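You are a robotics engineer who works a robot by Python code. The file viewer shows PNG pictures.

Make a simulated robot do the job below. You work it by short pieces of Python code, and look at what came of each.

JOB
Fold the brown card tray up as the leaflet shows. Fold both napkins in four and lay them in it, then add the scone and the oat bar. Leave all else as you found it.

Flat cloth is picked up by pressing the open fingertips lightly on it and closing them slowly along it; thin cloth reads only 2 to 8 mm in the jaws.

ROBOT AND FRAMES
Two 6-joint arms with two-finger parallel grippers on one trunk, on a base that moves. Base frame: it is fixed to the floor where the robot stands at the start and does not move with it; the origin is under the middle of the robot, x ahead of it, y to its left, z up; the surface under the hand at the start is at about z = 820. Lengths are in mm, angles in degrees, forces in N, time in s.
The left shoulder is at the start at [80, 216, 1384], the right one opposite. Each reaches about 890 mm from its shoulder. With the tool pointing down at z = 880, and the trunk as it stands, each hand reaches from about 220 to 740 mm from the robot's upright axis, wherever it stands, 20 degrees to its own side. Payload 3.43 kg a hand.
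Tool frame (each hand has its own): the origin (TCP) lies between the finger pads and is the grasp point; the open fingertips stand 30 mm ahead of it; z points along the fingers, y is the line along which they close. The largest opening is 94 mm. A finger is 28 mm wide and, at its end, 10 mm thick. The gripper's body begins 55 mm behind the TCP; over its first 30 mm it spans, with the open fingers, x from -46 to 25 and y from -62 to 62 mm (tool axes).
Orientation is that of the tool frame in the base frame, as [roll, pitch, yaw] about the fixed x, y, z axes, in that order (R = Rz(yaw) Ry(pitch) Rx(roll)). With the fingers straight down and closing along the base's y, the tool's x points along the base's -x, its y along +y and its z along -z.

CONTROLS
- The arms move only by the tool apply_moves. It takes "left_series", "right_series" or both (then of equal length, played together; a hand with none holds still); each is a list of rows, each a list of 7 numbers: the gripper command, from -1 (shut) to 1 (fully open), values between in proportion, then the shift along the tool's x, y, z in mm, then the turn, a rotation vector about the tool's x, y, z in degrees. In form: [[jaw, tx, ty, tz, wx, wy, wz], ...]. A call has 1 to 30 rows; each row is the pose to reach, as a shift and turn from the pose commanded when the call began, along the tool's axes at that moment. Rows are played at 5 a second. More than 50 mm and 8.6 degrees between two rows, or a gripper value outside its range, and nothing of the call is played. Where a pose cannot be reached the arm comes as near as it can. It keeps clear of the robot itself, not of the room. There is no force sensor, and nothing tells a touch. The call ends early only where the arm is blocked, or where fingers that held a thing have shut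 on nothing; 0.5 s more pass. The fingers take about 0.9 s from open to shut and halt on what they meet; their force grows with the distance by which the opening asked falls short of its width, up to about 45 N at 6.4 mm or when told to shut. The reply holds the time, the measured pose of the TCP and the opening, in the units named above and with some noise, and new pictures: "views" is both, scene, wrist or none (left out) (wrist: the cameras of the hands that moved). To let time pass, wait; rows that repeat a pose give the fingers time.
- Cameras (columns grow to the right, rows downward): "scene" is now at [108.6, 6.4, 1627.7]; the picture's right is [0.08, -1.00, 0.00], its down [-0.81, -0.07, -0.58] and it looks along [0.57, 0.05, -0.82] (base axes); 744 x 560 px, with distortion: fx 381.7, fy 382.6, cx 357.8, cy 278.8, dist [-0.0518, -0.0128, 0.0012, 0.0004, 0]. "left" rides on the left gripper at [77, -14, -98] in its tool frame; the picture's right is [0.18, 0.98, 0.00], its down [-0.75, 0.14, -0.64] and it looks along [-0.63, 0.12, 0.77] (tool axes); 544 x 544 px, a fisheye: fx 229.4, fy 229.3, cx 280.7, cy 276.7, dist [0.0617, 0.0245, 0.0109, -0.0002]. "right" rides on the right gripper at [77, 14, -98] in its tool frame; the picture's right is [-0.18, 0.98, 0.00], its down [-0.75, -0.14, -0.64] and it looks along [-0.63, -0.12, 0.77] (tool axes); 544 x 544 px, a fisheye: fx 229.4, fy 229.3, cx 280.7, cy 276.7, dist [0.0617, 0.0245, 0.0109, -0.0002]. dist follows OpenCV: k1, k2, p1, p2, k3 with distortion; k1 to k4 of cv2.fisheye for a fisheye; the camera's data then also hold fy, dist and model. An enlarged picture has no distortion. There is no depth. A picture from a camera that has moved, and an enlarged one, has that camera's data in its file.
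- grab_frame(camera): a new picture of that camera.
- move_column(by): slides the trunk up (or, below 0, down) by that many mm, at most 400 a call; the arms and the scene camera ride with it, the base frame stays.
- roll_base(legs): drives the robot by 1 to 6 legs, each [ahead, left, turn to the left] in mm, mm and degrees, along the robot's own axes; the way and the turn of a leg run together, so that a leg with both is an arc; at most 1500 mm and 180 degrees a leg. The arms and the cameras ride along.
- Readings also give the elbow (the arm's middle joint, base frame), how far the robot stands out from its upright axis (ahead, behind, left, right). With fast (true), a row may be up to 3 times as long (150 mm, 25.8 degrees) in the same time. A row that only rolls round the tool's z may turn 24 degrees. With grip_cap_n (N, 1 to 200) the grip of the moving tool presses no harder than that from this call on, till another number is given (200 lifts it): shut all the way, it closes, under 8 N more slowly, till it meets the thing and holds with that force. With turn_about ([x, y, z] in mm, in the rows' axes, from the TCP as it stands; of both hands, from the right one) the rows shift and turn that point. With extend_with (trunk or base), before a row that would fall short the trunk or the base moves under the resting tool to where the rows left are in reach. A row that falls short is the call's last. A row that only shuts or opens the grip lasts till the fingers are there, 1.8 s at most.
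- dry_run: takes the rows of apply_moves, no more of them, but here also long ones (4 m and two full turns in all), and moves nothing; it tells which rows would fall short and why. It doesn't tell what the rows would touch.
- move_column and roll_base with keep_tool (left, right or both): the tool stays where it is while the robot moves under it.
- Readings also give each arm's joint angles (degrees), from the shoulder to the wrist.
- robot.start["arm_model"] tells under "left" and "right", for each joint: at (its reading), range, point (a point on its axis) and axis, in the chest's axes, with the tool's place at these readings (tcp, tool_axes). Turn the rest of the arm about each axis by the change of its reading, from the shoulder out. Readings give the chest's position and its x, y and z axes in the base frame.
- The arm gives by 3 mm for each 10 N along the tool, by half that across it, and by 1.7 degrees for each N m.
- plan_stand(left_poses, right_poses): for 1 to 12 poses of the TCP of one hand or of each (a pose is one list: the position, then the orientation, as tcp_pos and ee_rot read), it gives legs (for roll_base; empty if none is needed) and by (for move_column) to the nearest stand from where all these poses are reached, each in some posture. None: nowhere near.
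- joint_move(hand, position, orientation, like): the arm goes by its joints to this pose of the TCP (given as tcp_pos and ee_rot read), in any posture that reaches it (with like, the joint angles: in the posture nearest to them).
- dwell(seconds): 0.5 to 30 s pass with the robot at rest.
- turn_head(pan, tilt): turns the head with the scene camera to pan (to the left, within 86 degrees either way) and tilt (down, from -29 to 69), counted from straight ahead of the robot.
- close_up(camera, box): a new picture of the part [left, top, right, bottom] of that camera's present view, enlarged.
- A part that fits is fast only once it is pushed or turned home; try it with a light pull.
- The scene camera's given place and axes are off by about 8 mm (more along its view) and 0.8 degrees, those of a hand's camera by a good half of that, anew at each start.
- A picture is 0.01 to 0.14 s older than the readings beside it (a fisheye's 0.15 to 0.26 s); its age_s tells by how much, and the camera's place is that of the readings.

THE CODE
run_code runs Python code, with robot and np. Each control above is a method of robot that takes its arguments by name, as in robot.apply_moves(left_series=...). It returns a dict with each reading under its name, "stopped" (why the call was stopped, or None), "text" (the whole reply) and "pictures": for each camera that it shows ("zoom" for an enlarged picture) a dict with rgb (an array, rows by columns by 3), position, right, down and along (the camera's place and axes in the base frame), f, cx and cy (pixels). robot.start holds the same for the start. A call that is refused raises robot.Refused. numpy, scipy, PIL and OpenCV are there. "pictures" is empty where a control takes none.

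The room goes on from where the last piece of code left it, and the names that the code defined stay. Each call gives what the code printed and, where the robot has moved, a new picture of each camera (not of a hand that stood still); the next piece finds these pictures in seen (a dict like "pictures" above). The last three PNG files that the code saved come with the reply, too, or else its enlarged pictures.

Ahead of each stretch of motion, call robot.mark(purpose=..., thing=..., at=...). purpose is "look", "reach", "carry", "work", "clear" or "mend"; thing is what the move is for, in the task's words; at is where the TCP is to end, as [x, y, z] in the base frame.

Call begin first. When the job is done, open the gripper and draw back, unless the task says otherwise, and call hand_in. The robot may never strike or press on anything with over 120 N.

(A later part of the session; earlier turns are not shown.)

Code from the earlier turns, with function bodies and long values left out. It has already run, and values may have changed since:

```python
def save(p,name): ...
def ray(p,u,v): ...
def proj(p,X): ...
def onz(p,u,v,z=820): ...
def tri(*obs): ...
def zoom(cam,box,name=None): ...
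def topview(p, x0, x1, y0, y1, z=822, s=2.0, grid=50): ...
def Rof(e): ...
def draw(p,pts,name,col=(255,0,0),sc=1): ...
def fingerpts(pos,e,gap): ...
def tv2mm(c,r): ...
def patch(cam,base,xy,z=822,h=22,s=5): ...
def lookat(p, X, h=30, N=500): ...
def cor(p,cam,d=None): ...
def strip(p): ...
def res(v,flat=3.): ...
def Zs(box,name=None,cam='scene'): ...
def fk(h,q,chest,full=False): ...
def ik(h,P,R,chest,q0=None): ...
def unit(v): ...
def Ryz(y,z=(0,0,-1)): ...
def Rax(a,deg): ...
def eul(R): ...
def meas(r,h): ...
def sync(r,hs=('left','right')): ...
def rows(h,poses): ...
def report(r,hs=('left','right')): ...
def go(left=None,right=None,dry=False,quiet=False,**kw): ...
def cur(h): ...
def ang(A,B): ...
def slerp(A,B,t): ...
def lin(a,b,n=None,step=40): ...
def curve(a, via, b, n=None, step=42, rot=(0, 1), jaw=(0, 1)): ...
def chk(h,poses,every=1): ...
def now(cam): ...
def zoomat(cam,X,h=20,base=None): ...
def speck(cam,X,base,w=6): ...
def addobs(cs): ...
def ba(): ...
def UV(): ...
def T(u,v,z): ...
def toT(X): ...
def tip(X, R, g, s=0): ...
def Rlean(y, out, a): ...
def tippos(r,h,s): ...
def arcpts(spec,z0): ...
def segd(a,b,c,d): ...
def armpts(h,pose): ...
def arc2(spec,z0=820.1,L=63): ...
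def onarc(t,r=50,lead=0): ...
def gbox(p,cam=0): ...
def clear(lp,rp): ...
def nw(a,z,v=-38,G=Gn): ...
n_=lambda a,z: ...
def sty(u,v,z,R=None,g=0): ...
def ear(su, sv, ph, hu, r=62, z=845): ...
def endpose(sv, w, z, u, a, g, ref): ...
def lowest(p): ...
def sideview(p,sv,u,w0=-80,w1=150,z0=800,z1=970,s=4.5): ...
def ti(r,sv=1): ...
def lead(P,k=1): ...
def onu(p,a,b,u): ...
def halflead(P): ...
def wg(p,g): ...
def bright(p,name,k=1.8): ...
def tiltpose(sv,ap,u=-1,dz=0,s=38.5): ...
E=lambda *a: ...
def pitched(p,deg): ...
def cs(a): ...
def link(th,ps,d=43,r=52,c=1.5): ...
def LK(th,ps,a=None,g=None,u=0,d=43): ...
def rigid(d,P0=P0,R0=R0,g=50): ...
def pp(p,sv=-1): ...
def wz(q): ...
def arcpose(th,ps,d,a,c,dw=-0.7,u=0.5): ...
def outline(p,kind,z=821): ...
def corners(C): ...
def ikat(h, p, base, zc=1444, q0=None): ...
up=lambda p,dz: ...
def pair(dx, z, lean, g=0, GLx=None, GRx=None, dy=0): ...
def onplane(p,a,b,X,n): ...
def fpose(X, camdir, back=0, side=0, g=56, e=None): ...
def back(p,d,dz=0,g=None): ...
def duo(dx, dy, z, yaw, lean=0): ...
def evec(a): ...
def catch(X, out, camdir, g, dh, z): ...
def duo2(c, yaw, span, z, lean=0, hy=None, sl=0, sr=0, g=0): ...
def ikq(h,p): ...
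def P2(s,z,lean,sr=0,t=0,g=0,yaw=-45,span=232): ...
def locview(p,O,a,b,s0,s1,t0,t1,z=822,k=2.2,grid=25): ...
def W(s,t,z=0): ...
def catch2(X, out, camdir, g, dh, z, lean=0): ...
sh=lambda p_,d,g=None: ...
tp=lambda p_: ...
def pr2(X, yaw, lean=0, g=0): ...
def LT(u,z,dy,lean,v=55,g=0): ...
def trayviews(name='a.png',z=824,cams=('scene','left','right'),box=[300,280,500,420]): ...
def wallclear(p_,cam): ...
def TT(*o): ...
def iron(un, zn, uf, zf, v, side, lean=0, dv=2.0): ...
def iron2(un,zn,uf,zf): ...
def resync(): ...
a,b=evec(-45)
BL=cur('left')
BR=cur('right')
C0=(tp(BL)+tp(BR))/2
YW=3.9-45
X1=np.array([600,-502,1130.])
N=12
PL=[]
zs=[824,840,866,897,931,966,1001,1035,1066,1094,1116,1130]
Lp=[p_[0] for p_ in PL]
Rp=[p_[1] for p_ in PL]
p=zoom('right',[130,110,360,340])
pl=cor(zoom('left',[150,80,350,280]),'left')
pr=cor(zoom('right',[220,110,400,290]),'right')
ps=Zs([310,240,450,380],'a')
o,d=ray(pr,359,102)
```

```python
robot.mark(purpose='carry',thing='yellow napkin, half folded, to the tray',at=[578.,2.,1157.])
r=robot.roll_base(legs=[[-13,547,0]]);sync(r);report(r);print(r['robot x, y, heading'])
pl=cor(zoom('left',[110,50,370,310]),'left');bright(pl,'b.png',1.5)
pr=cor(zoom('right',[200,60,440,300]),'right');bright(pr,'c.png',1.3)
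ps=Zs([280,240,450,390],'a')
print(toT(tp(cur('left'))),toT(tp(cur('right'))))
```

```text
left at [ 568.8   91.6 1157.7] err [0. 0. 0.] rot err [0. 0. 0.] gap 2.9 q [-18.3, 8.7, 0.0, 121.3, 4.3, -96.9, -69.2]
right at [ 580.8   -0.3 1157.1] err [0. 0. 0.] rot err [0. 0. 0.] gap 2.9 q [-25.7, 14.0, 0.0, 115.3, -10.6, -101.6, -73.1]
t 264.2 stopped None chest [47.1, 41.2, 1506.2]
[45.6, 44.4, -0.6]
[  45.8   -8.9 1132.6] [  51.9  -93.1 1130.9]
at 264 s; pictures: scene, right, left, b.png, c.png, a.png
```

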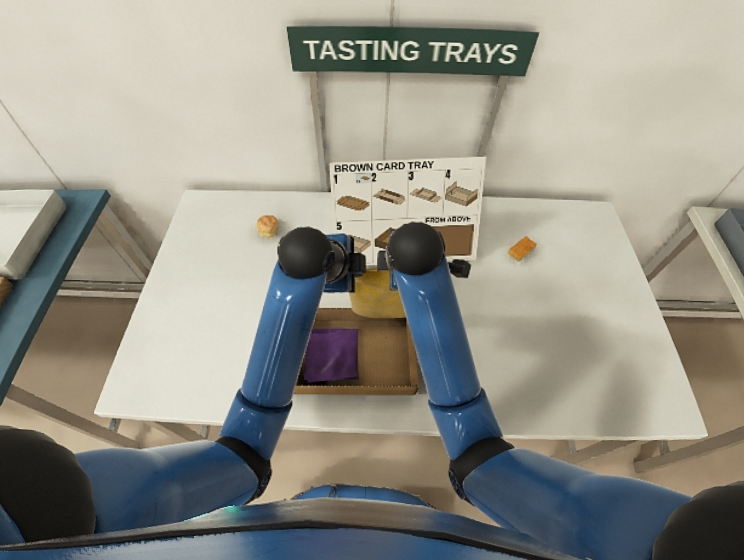

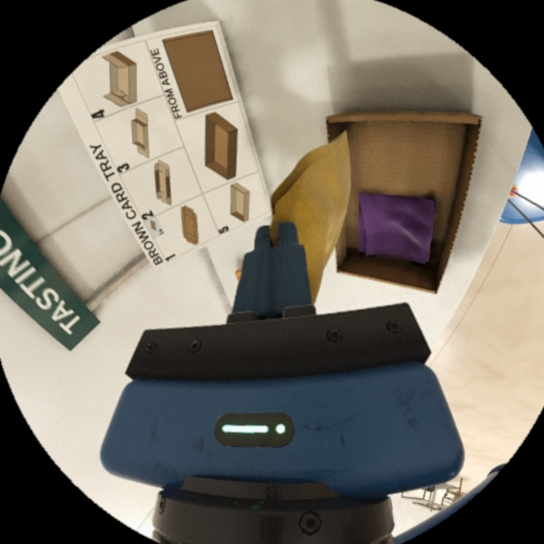

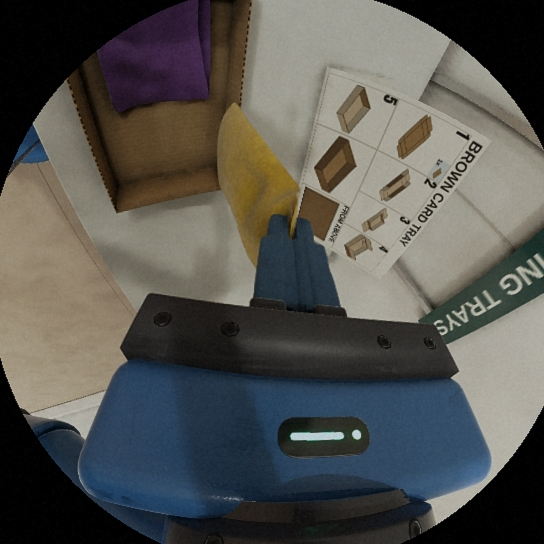

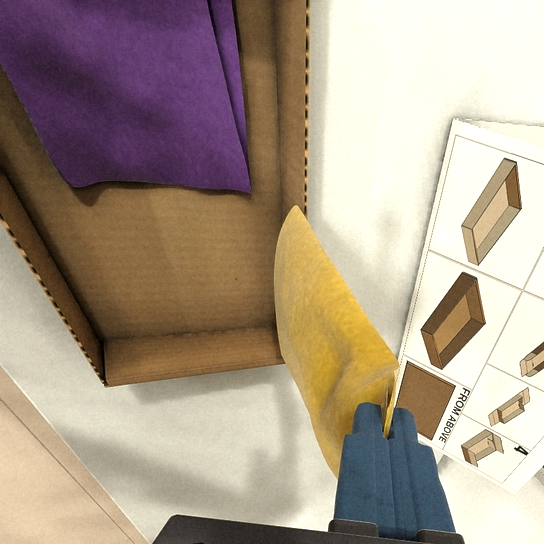

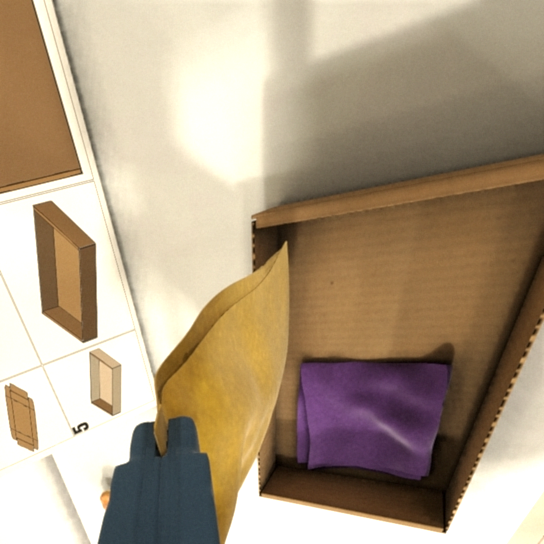

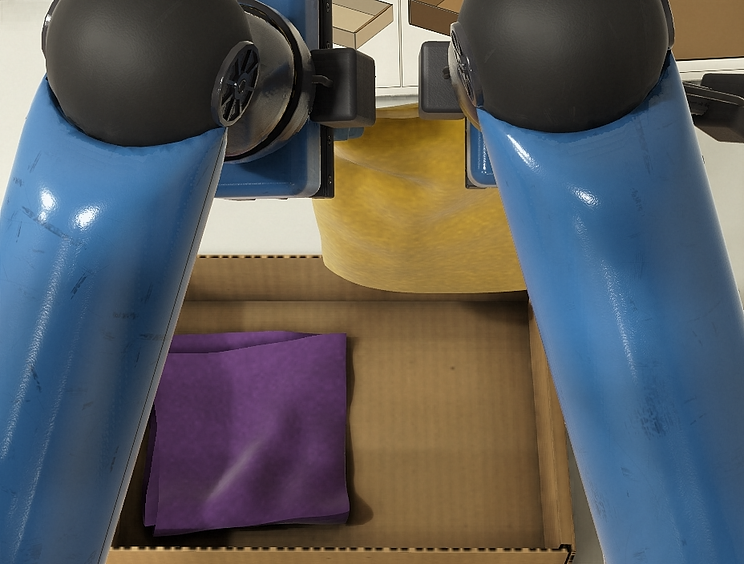

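```python
def LT2(u,z,lean,du=0,dz=0,vl=-19,g=0,dy=0):
    pL_,pR_=pr2(T(0,0,900),YW+dy,lean,g)
    s=np.tan(np.radians(dy))*42
    return tip(T(u-du/2-s,vl,z+3.7),pL_[1],g),tip(T(u+du/2+s,vl-84.5,z+dz),pR_[1],g)
seq=[(47,1122,25,4,-2,-11),(47,1102,23,2,-4,-15),(49,1080,21,0,-5,-18),(49,1063,20,0,-5,-19),(40,1051,19,0,-5,-19),(23,1037,17,0,-5,-19),(2,1020,15,0,-5,-19),(-20,1000,13,0,-5,-19),(-42,977,11,0,-5,-19),(-60,954,10,0,-5,-19),(-72,936,9,0,-5,-19),(-78,924,8,0,-5,-19)]
PL=[LT2(*x) for x in seq]
Lp=[p_[0] for p_ in PL];Rp=[p_[1] for p_ in PL]
chk('left',Lp);chk('right',Rp);print(toT(tp(Lp[0])),toT(tp(Rp[0])),clear(*PL[-1]),Lp[-1][1][:,2],Rp[-1][1][:,2])
robot.mark(purpose='work',thing='yellow napkin, second fold in the tray',at=list(map(float,Lp[-1][0])))
r=go(left=Lp,right=Rp)
trayviews(box=[260,280,460,420])
pl=cor(zoom('left',[215,100,405,290]),'left');bright(pl,'b.png',1.8)
pr=cor(zoom('right',[160,125,330,295]),'right');bright(pr,'c.png',1.6)
```

```text
left n 12 worst 0.0 min [-24.2  -7.2   0.  105.    4.4 -96.6 -68.5] max [-18.4   8.7   0.  120.1   8.8 -80.2 -62.3]
right n 12 worst 0.0 min [ -27.8   -3.9    0.   101.8  -10.1 -100.7  -73.3] max [-23.3  13.1   0.  114.6  -4.6 -87.4 -66.7]
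[  45.   -11.  1125.7] [  49.   -95.5 1120. ] {'axes': 120, 'grip': 15, 'ik': (0.0, 0.0)} [ 0.2 -0.3 -0.9] [ 0.2  0.  -1. ]
left at [454.2  74.3 955.4] err [-0.2  0.7 -0.6] rot err [ 0.1 -0.2  0. ] gap 2.9 q [-24.5, -7.3, 0.0, 105.1, 8.4, -80.0, -62.1]
right at [460.4 -17.3 948.1] err [-0.2  1.7 -0.3] rot err [-0.1  0.1  0.1] gap 2.9 q [-28.0, -3.9, 0.0, 101.8, -4.7, -87.5, -66.7]
t 267.0 stopped None chest [47.2, 42.8, 1506.2]
at 267 s; pictures: scene, right, left, a.png, b.png, c.png
```

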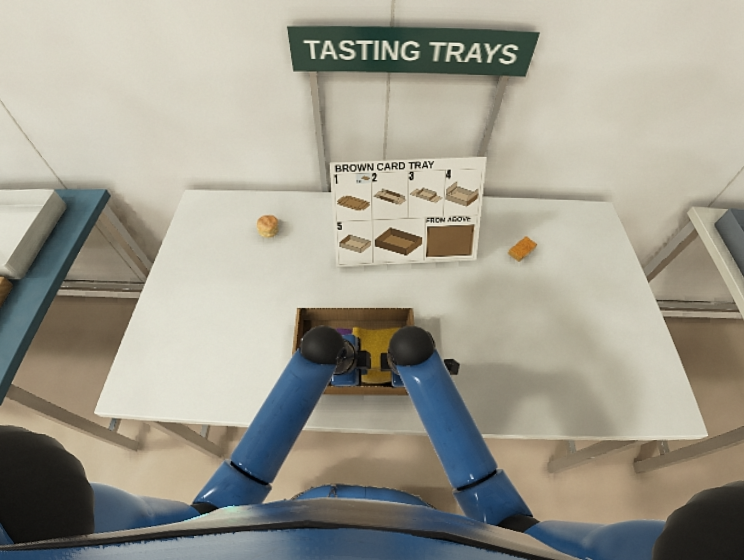

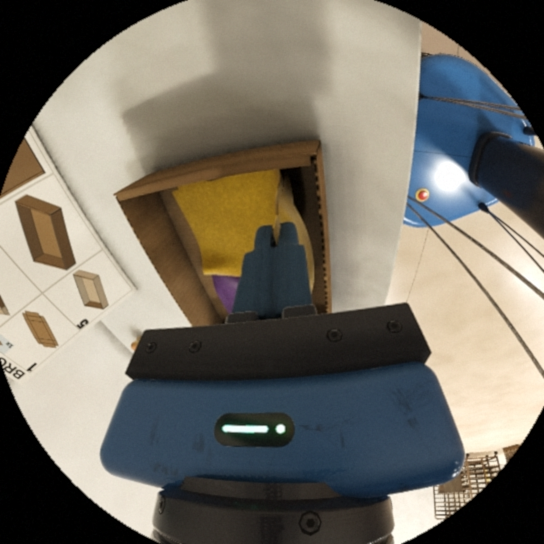

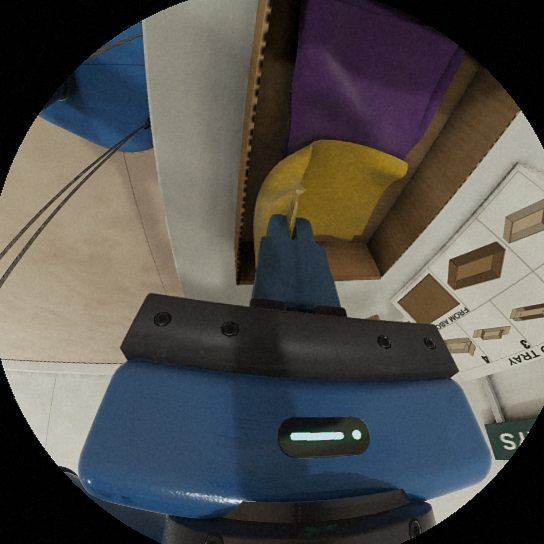

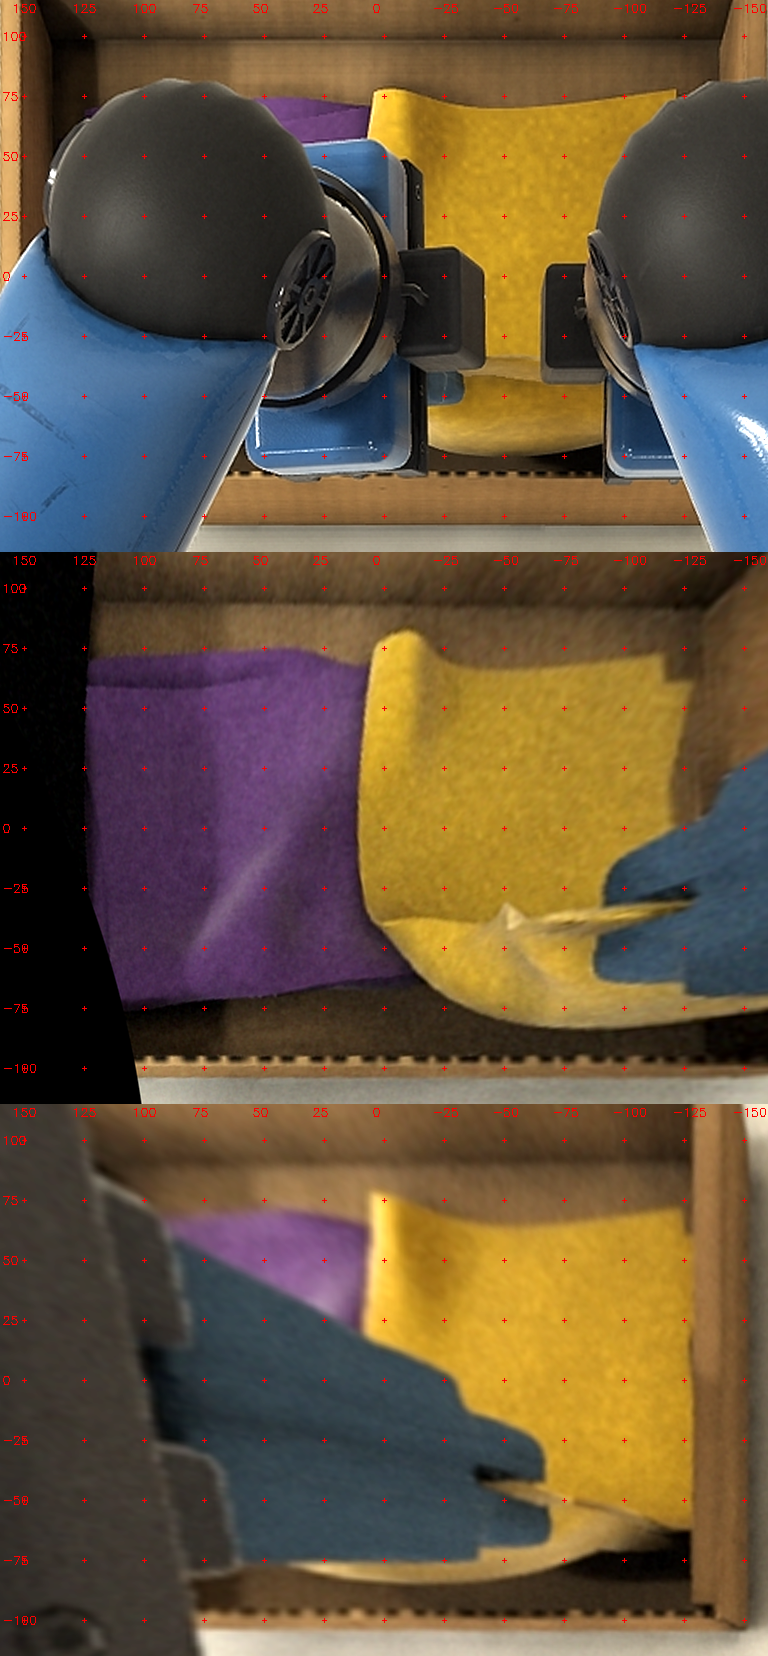

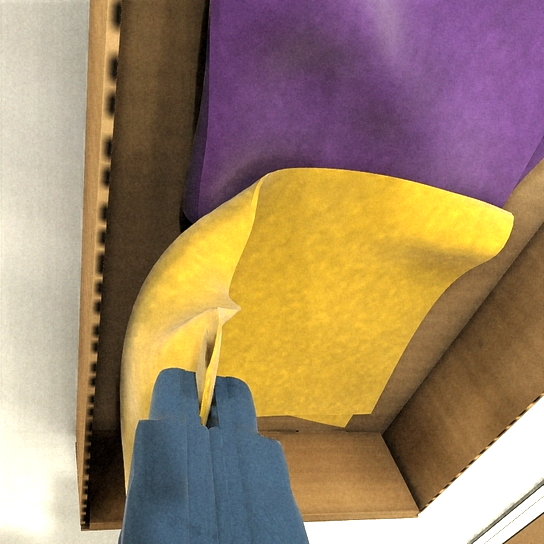

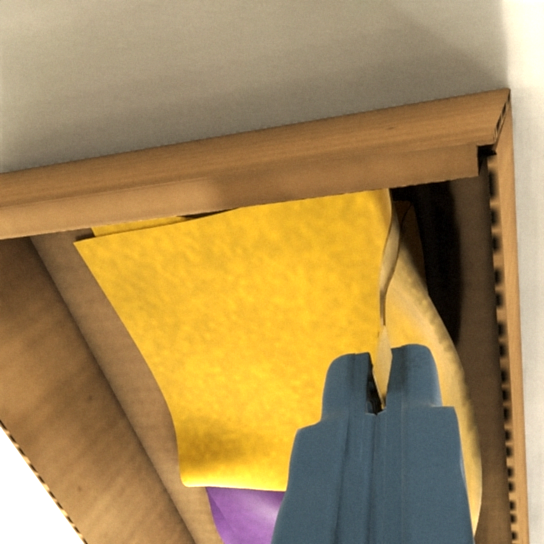

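```python
seq=[(-76,916,7,0,-4),(-66,911,5,0,-4),(-48,903,3,-1,-3),(-27,890,1,-2,-3),(-6,873,-1,-3,-2),(12,856,-3,-4,-1),(24,843,-4,-5,-1),(31,836,-5,-5,-2)]
PL=[LT2(*x,vl=-21) for x in seq]
Lp=[p_[0] for p_ in PL];Rp=[p_[1] for p_ in PL]
chk('left',Lp);chk('right',Rp);print([(wallclear(p1,-14),wallclear(p2,14)) for p1,p2 in PL])
r=go(left=Lp,right=Rp)
ps=Zs([340,310,420,390],'s');bright(ps,'a.png',1.5)
pl=cor(zoom('left',[160,120,400,360]),'left');bright(pl,'b.png',2)
pr=cor(zoom('right',[170,120,410,360]),'right');bright(pr,'c.png',1.6)
```

```text
left n 8 worst 0.0 min [-24.2  -6.2   0.   54.8   9.2 -81.7 -74.2] max [-14.9  20.8   0.  102.7  16.3 -72.2 -62.3]
right n 8 worst 0.0 min [-26.9  -3.3   0.   48.6  -4.  -88.2 -74.5] max [-19.9  25.1   0.  100.    0.4 -75.1 -67.5]
[(99, 99), (99, 99), (99, 99), (99, 99), (83, 20), (74, 20), (61, 20), (54, 20)]
left at [571.6  80.5 870.2] err [-0.7  0.9  1.7] rot err [-0.1 -0.  -0.1] gap 2.9 q [-14.8, 20.6, 0.0, 55.3, 16.4, -72.5, -74.4]
right at [573.9 -11.7 866. ] err [0.2 1.6 2. ] rot err [-0.1  0.3 -0.1] gap 3.2 q [-20.0, 25.5, 0.0, 48.3, 0.4, -75.5, -74.3]
t 269.0 stopped None chest [45.7, 42.8, 1506.4]
at 269 s; pictures: scene, right, left, a.png, b.png, c.png
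```

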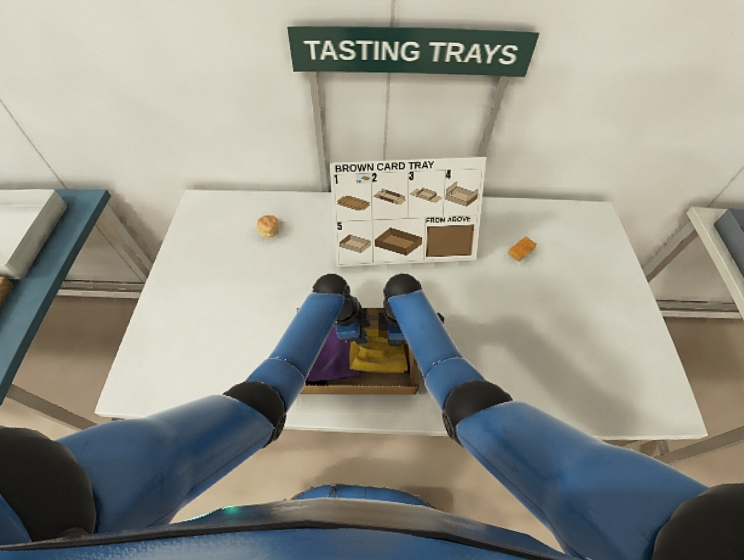

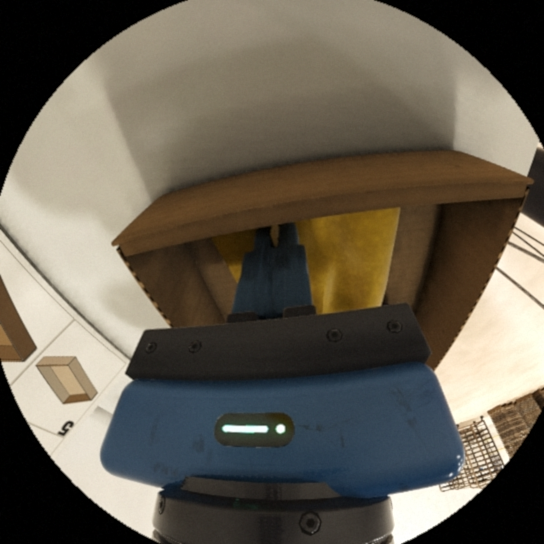

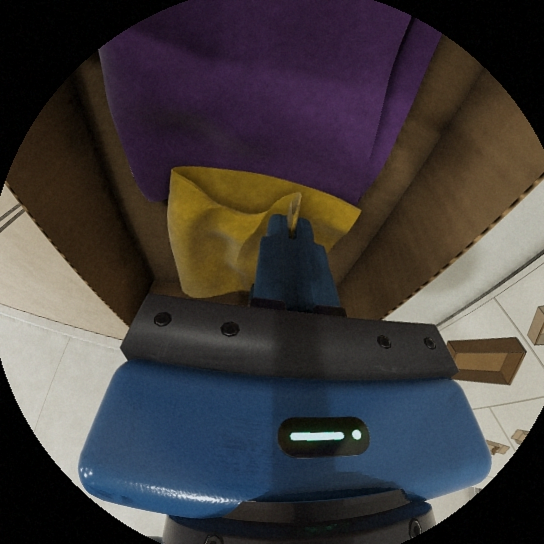

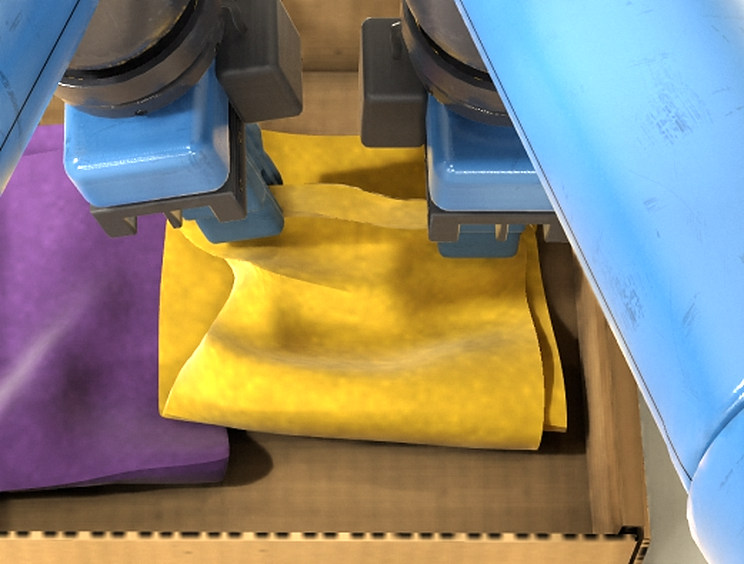

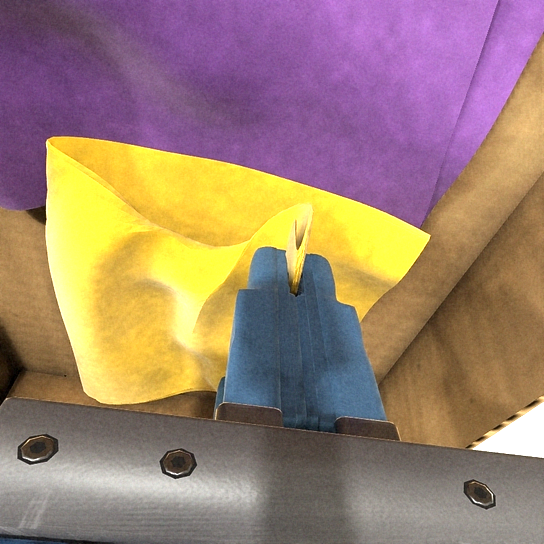

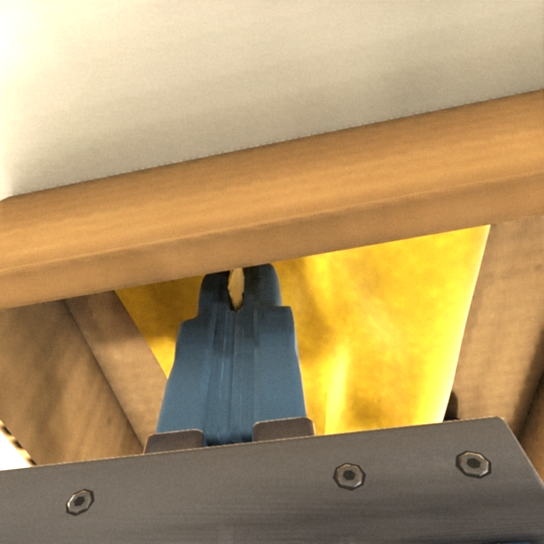

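```python
seq=[(32,840,-4,-5,-2,-21,22),(35,842,-4,-5,-2,-21,32),(43,849,-4,-4,-1,-21,32),(46,862,-3,-2,0,-21,30),(40,873,-2,0,0,-21,24)]
PL=[LT2(*x) for x in seq]
Lp=[p_[0] for p_ in PL];Rp=[p_[1] for p_ in PL]
chk('left',Lp);chk('right',Rp);print([(wallclear(p1,-14),wallclear(p2,14)) for p1,p2 in PL])
robot.mark(purpose='clear',thing='yellow napkin, held end',at=list(map(float,Lp[-1][0])))
r=go(left=Lp,right=Rp)
ps=Zs([340,310,420,390],'s');bright(ps,'a.png',1.4)
pl=cor(zoom('left',[170,120,390,340]),'left');bright(pl,'b.png',1.7)
pr=cor(zoom('right',[180,140,380,340]),'right');bright(pr,'c.png',1.4)
```

```text
left n 5 worst 0.0 min [-15.1  17.7   0.   55.9  14.9 -77.4 -74.1] max [-14.6  21.5   0.   66.2  16.  -72.2 -72.3]
right n 5 worst 0.0 min [-19.9  22.3   0.   49.7  -0.4 -81.2 -74.7] max [-19.6  26.    0.   60.3   0.2 -75.4 -74.4]
[(42, 20), (34, 20), (27, 20), (26, 20), (36, 20)]
left at [577.2  81.3 905.9] err [-0.1  1.4  0.4] rot err [-0.1 -0.1 -0. ] gap 23.9 q [-15.0, 17.3, 0.0, 67.1, 14.9, -77.7, -72.4]
right at [583.6 -11.8 902.8] err [-0.   0.8 -0.2] rot err [-0.   0.1 -0.1] gap 24.1 q [-20.0, 22.1, 0.0, 60.7, -0.4, -81.5, -74.1]
t 271.0 stopped None chest [47.0, 42.8, 1506.2]
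at 271 s; pictures: scene, right, left, a.png, b.png, c.png
```

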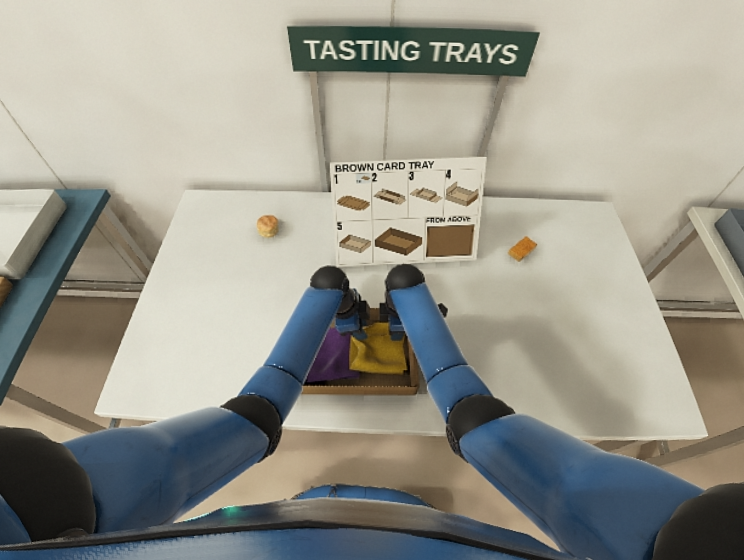

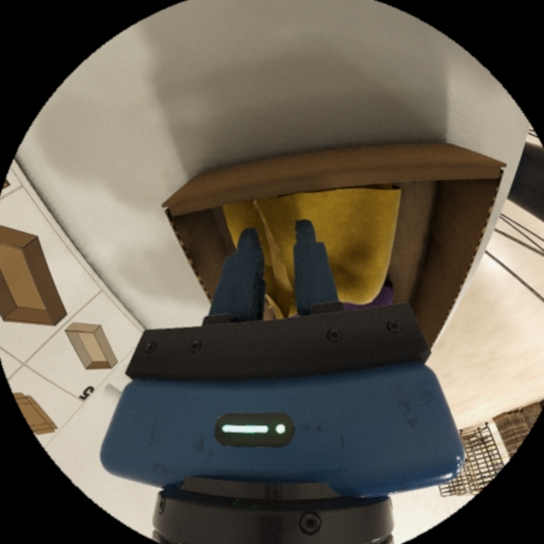

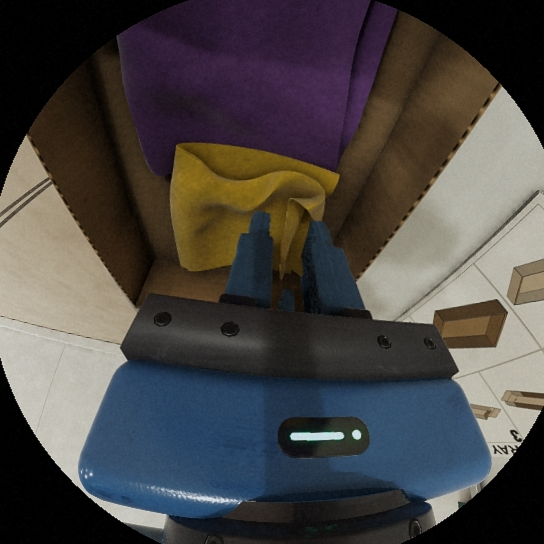

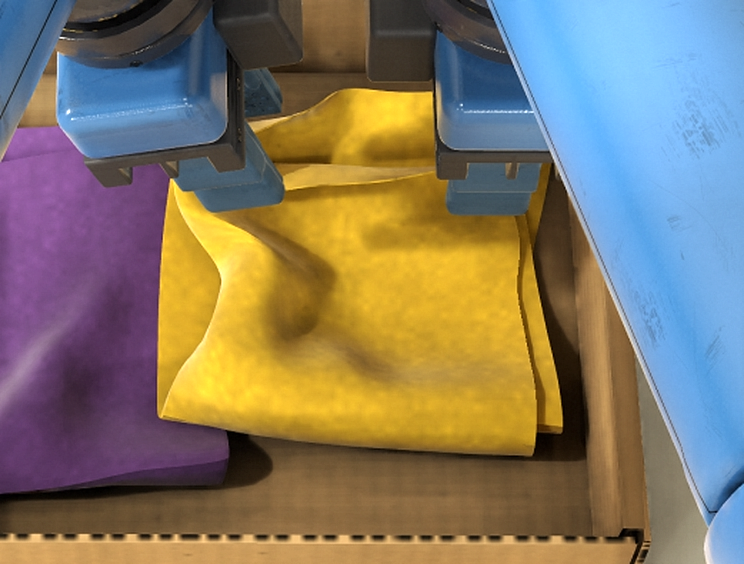

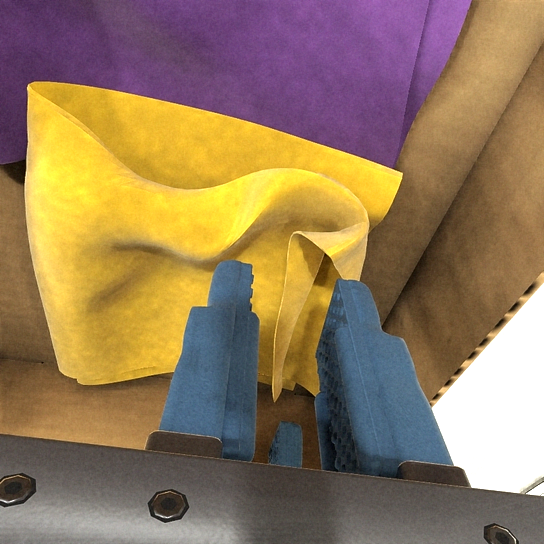

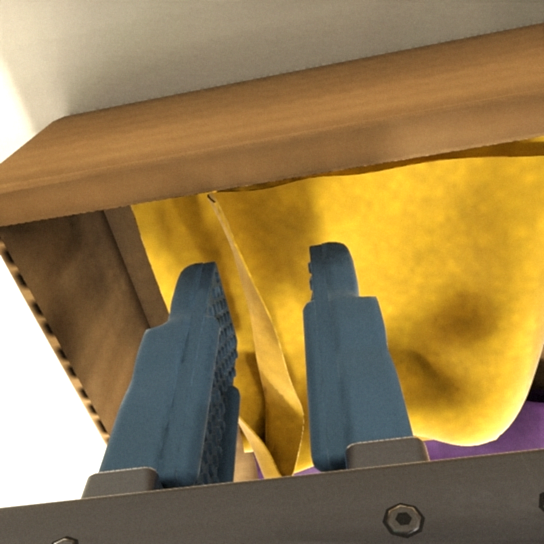

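```python
def iron3(un,zn,uf,zf): return iron(un,zn+1.5,uf,zf+1.5,-20,1,11,-1.2),iron(un,zn,uf,zf,-104,-1,3,-1.2)
seq=[(18,869,38,870),(9,860,25,862),(9,844,25,846),(9,831,25,833),(9,824.8,25,827),(9,824.8,34,828.5),(9,824.8,44,829.5),(9,824.8,54,830),(9,824.8,63,830)]
PL=[iron3(*x) for x in seq]
Lp=[p_[0] for p_ in PL];Rp=[p_[1] for p_ in PL]
Lp=Lp[:4]+lead(Lp[4:]);Rp=Rp[:4]+lead(Rp[4:]);Lp[0]=wg(Lp[0],6);Rp[0]=wg(Rp[0],6)
chk('left',Lp);chk('right',Rp);print([(wallclear(p1,-14),wallclear(p2,14)) for p1,p2 in PL],[clear(*p_)['grip'] for p_ in PL])
print([round(ang(a_[1],b_[1]),1) for a_,b_ in zip([cur('left')]+Lp,Lp)])
robot.mark(purpose='work',thing='yellow napkin, smoothing its top flat',at=list(map(float,Lp[-1][0])))
r=go(left=Lp,right=Rp)
ps=Zs([340,310,420,390],'s');bright(ps,'a.png',1.4)
pl=cor(zoom('left',[150,130,400,380]),'left');bright(pl,'b.png',1.8)
pr=cor(zoom('right',[170,130,420,380]),'right');bright(pr,'c.png',1.5)
```

```text
left n 9 worst 0.0 min [-20.1  11.6   0.   58.4   7.1 -78.3 -69.4] max [-18.4  17.8   0.   73.3   9.2 -65.7 -66.5]
right n 9 worst 0.0 min [-20.1  13.7   0.   54.5   0.6 -80.6 -75.5] max [-19.1  20.4   0.   70.6   2.2 -68.1 -74.2]
[(55, 21), (68, 20), (68, 19), (68, 18), (68, 12), (59, 12), (49, 12), (39, 12), (30, 12)] [10, 10, 10, 10, 9, 9, 9, 10, 10]
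[np.float64(5.2), np.float64(4.3), np.float64(0.0), np.float64(0.0), np.float64(0.7), np.float64(0.6), np.float64(0.8), np.float64(1.1), np.float64(1.1)]
left at [571.4  77.  861.2] err [-0.5  1.1  0.5] rot err [ 0.  -0.1 -0.1] gap 44.7 q [-18.5, 17.5, 0.0, 59.0, 8.6, -67.3, -69.5]
right at [578.  -12.6 859.4] err [-0.1  1.4  1.5] rot err [-0.3 -0.   0. ] gap 44.7 q [-19.5, 20.3, 0.0, 55.1, 1.2, -69.4, -75.0]
t 273.2 stopped None chest [47.0, 42.9, 1506.1]
at 273 s; pictures: scene, right, left, a.png, b.png, c.png
```

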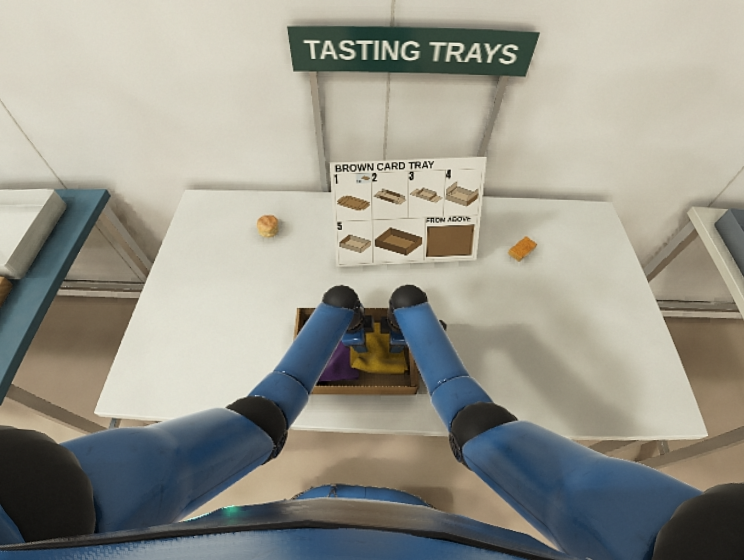

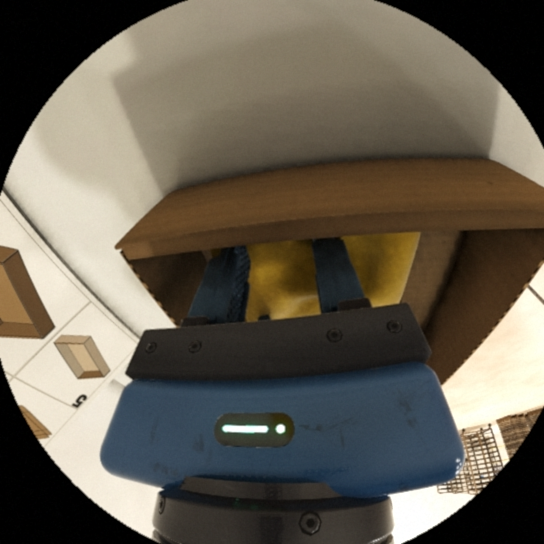

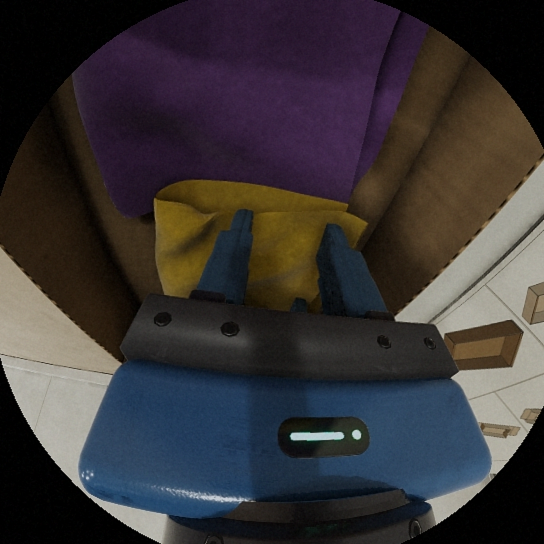

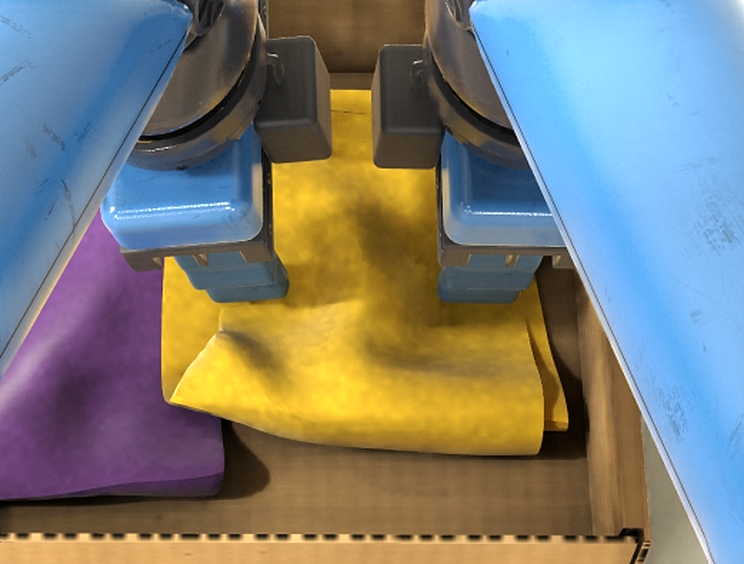

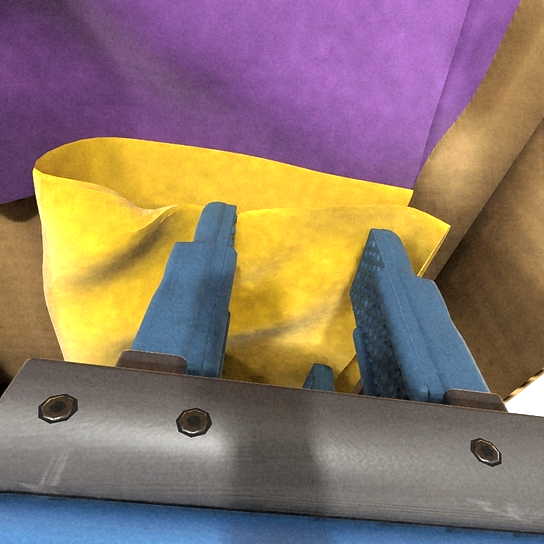

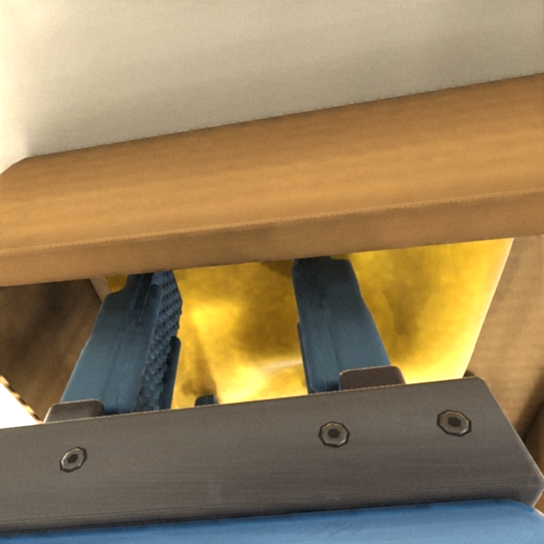

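```python
def iron4(un,zn,uf,zf,vl): return iron(un,zn+1,uf,zf+0.8,vl,1,11,-1.2),iron(un,zn,uf,zf,-104,-1,3,-1.2)
seq=[(9,828,62,825.5,-19),(2,829.5,61,824.8,-17),(-9,830,60,824.8,-15),(-21,830,59,824.8,-14),(-33,830,58,824.8,-13),(-44,829.5,58,824.8,-13),(-46,826,58,824.8,-13),(-46,824.3,58,824.3,-13)]
PL=[iron4(*x) for x in seq]
Lp=lead([p_[0] for p_ in PL]);Rp=lead([p_[1] for p_ in PL])
chk('left',Lp);chk('right',Rp);print([(wallclear(p1,-14),wallclear(p2,14)) for p1,p2 in PL],[clear(*p_)['grip'] for p_ in PL])
r=go(left=Lp,right=Rp)
ps=Zs([340,310,420,390],'s');bright(ps,'a.png',1.4)
pl=cor(zoom('left',[120,110,420,410]),'left');bright(pl,'b.png',1.8)
pr=cor(zoom('right',[140,110,440,410]),'right');bright(pr,'c.png',1.5)
```

```text
left n 8 worst 0.0 min [-18.1  16.1   0.   46.5  10.7 -74.9 -73.5] max [-16.5  25.3   0.   60.5  12.5 -71.4 -70.5]
right n 8 worst 0.0 min [-19.4  19.    0.   40.4   3.  -76.5 -77.6] max [-18.1  29.1   0.   56.4   4.2 -72.2 -75.7]
[(22, 12), (22, 12), (23, 12), (25, 12), (26, 12), (27, 12), (29, 12), (29, 12)] [11, 13, 15, 16, 17, 17, 17, 17]
left at [544.3  81.9 859.4] err [0.3 0.9 2.3] rot err [-0.3  0.2 -0. ] gap 91.8 q [-17.7, 16.0, 0.0, 60.9, 11.1, -73.2, -70.9]
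right at [550.2 -14.8 856.9] err [-0.3  1.1  2. ] rot err [-0.1 -0.2  0.2] gap 91.8 q [-19.6, 18.8, 0.0, 57.0, 2.9, -74.9, -75.6]
t 275.0 stopped None chest [46.0, 42.7, 1506.3]
at 275 s; pictures: scene, right, left, a.png, b.png, c.png
```

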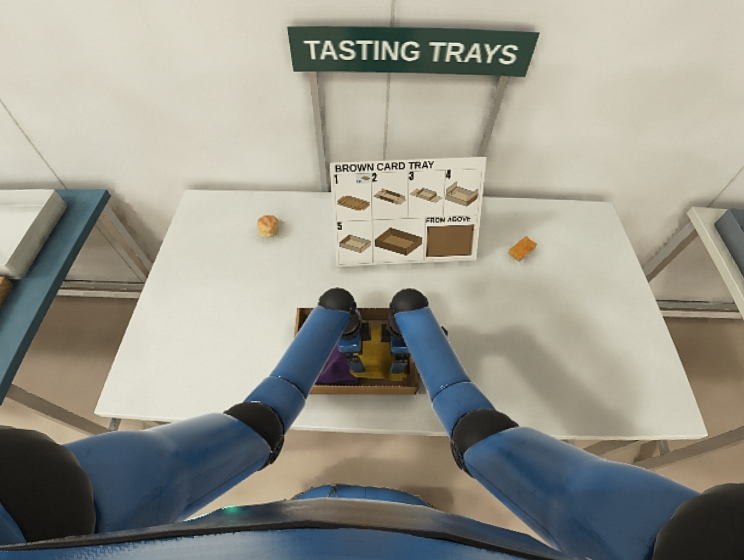

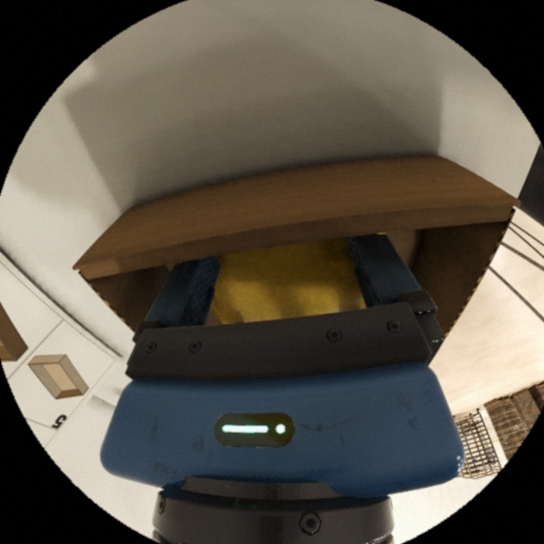

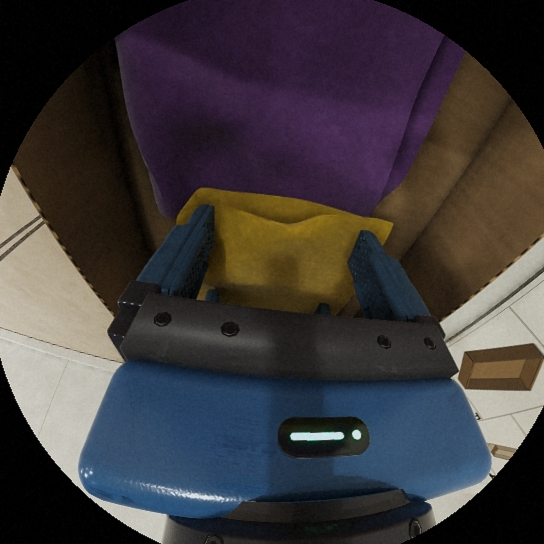

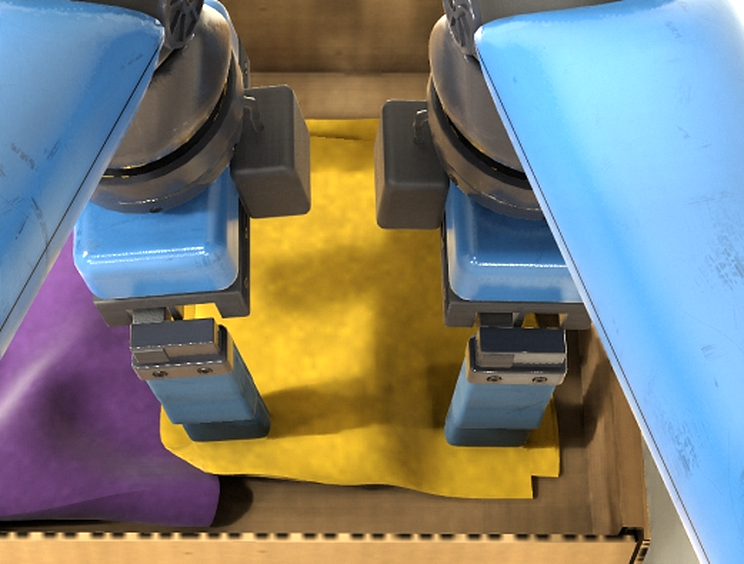

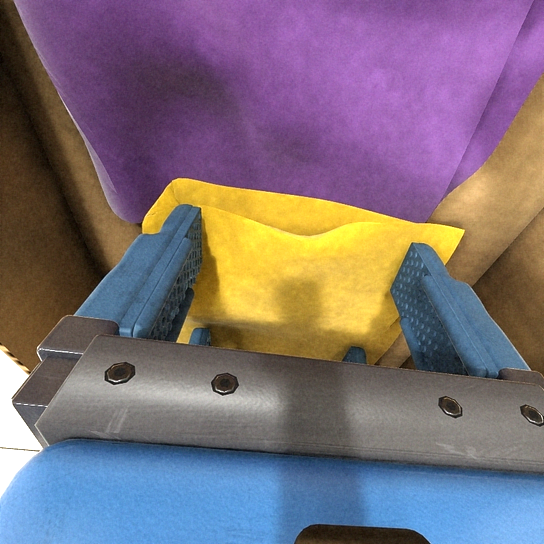

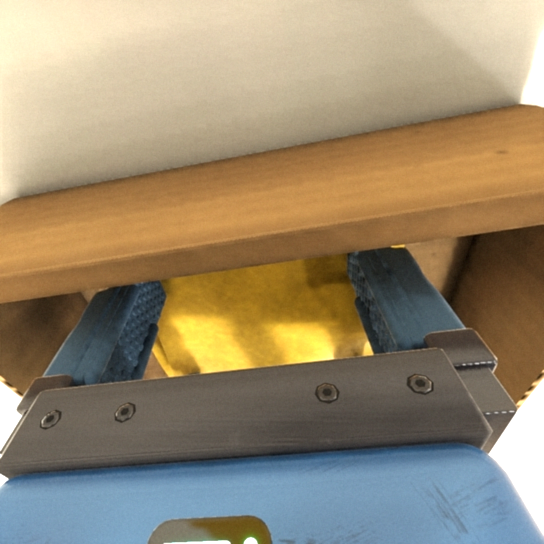

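```python
p1=Zs([240,205,296,247],'sc');p2=Zs([494,227,550,269],'ob');p3=Zs([310,140,510,290],'lf')
```

```text
at 275 s; pictures: sc.png, ob.png, lf.png
```

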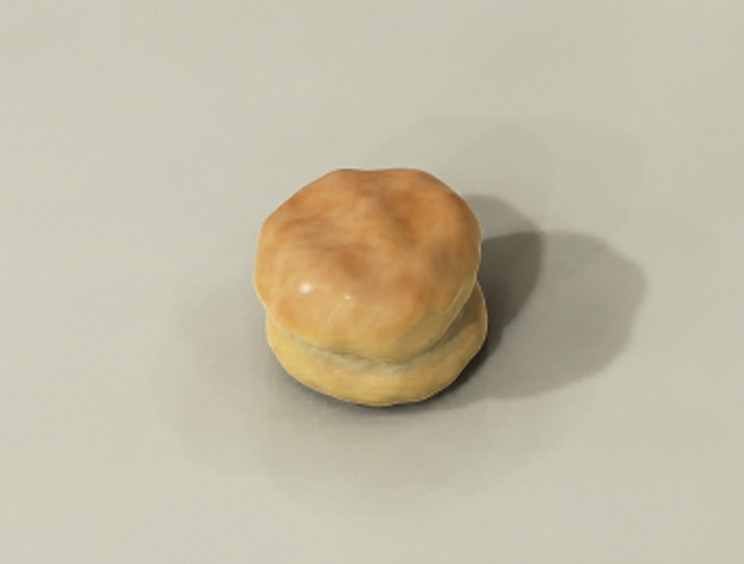

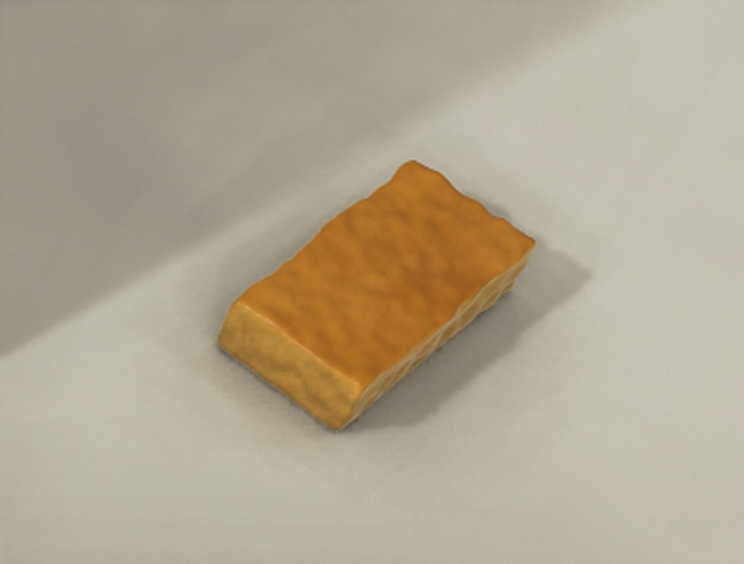

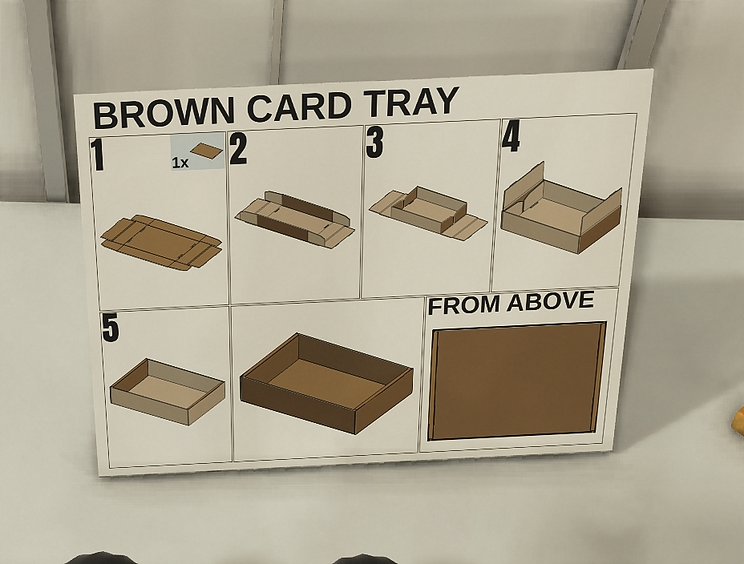

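```python
B=[onz(p2,u_,v_,820.5) for u_,v_ in[(217,346),(337,431),(515,289)]];print(B)
def height(p,base,u_,v_):
    o,d=ray(p,u_,v_);t=((base-o)[:2]@d[:2])/(d[:2]@d[:2]);return (o+t*d)
print(height(p2,B[1],362,388),height(p2,B[0],238,301))
for z in(838,840):
    K=np.array([onz(p2,u_,v_,z) for u_,v_ in[(238,301),(362,388),(535,243),(412,160)]]);print(K.mean(0),np.linalg.norm(K[0]-K[1]),np.linalg.norm(K[1]-K[2]),np.degrees(np.arctan2(*(K[2]+K[3]-K[0]-K[1])[[1,0]])))
S=[onz(p1,u_,v_,822) for u_,v_ in[(380,405),(300,385),(455,385),(487,325),(266,335)]];print(S)
for z in(845,850,855,860): print(z,onz(p1,367,255,z),np.linalg.norm(onz(p1,255,270,z)-onz(p1,481,235,z)))
print('leaflet',onz(p3,100,477,820.5),onz(p3,613,451,820.5))
for zc in(1506,1400,1300,1250):
    for lean in(0,15,30,45):
        out=[]
        for bx in(50,100,140,170):
            R_=Rax([0,1,0],-lean)@Ryz([0,1,0])
            q,e=ikat('left',(np.array([935,400,852.]),R_),(bx,42,0),zc);out.append(round(e))
        print(zc,lean,out)
```

```text
[array([ 896. , -352.6,  820.5]), array([ 867.5, -382. ,  820.5]), array([ 923.2, -442. ,  820.5])]
[ 867.5 -382.1  840.7] [ 896.3 -352.1  840.9]
[ 912.4 -397.5  838. ] 41.77770441478329 81.13459759605003 -45.89740742079911
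[ 910.7 -396.5  840. ] 41.6851300299375 80.95481305385515 -45.89740742079913
[array([908.2, 390.9, 822. ]), array([914.3, 416.5, 822. ]), array([917.5, 370. , 822. ]), array([941.6, 365. , 822. ]), array([933.1, 431. , 822. ])]
845 [946.8 398.2 845. ] 67.32902574551264
850 [942.4 396.2 850. ] 66.9531278140484
855 [938.  394.2 855. ] 66.57722988258426
860 [933.5 392.3 860. ] 66.20133195111985
leaflet [810.  164.  820.5] [ 865.1 -252.9  820.5]
1506 0 [210, 173, 144, 123]
1506 15 [186, 148, 119, 97]
1506 30 [169, 131, 101, 79]
1506 45 [160, 122, 93, 71]
1400 0 [165, 127, 98, 76]
1400 15 [136, 97, 67, 45]
1400 30 [114, 74, 43, 20]
1400 45 [100, 60, 28, 5]
1300 0 [133, 95, 66, 44]
1300 15 [101, 62, 31, 9]
1300 30 [73, 33, 1, 0]
1300 45 [54, 12, 0, 0]
1250 0 [121, 84, 54, 32]
1250 15 [87, 48, 18, 0]
1250 30 [58, 17, 0, 0]
1250 45 [35, 0, 0, 0]
at 275 s; pictures: none, as the robot has not moved
```

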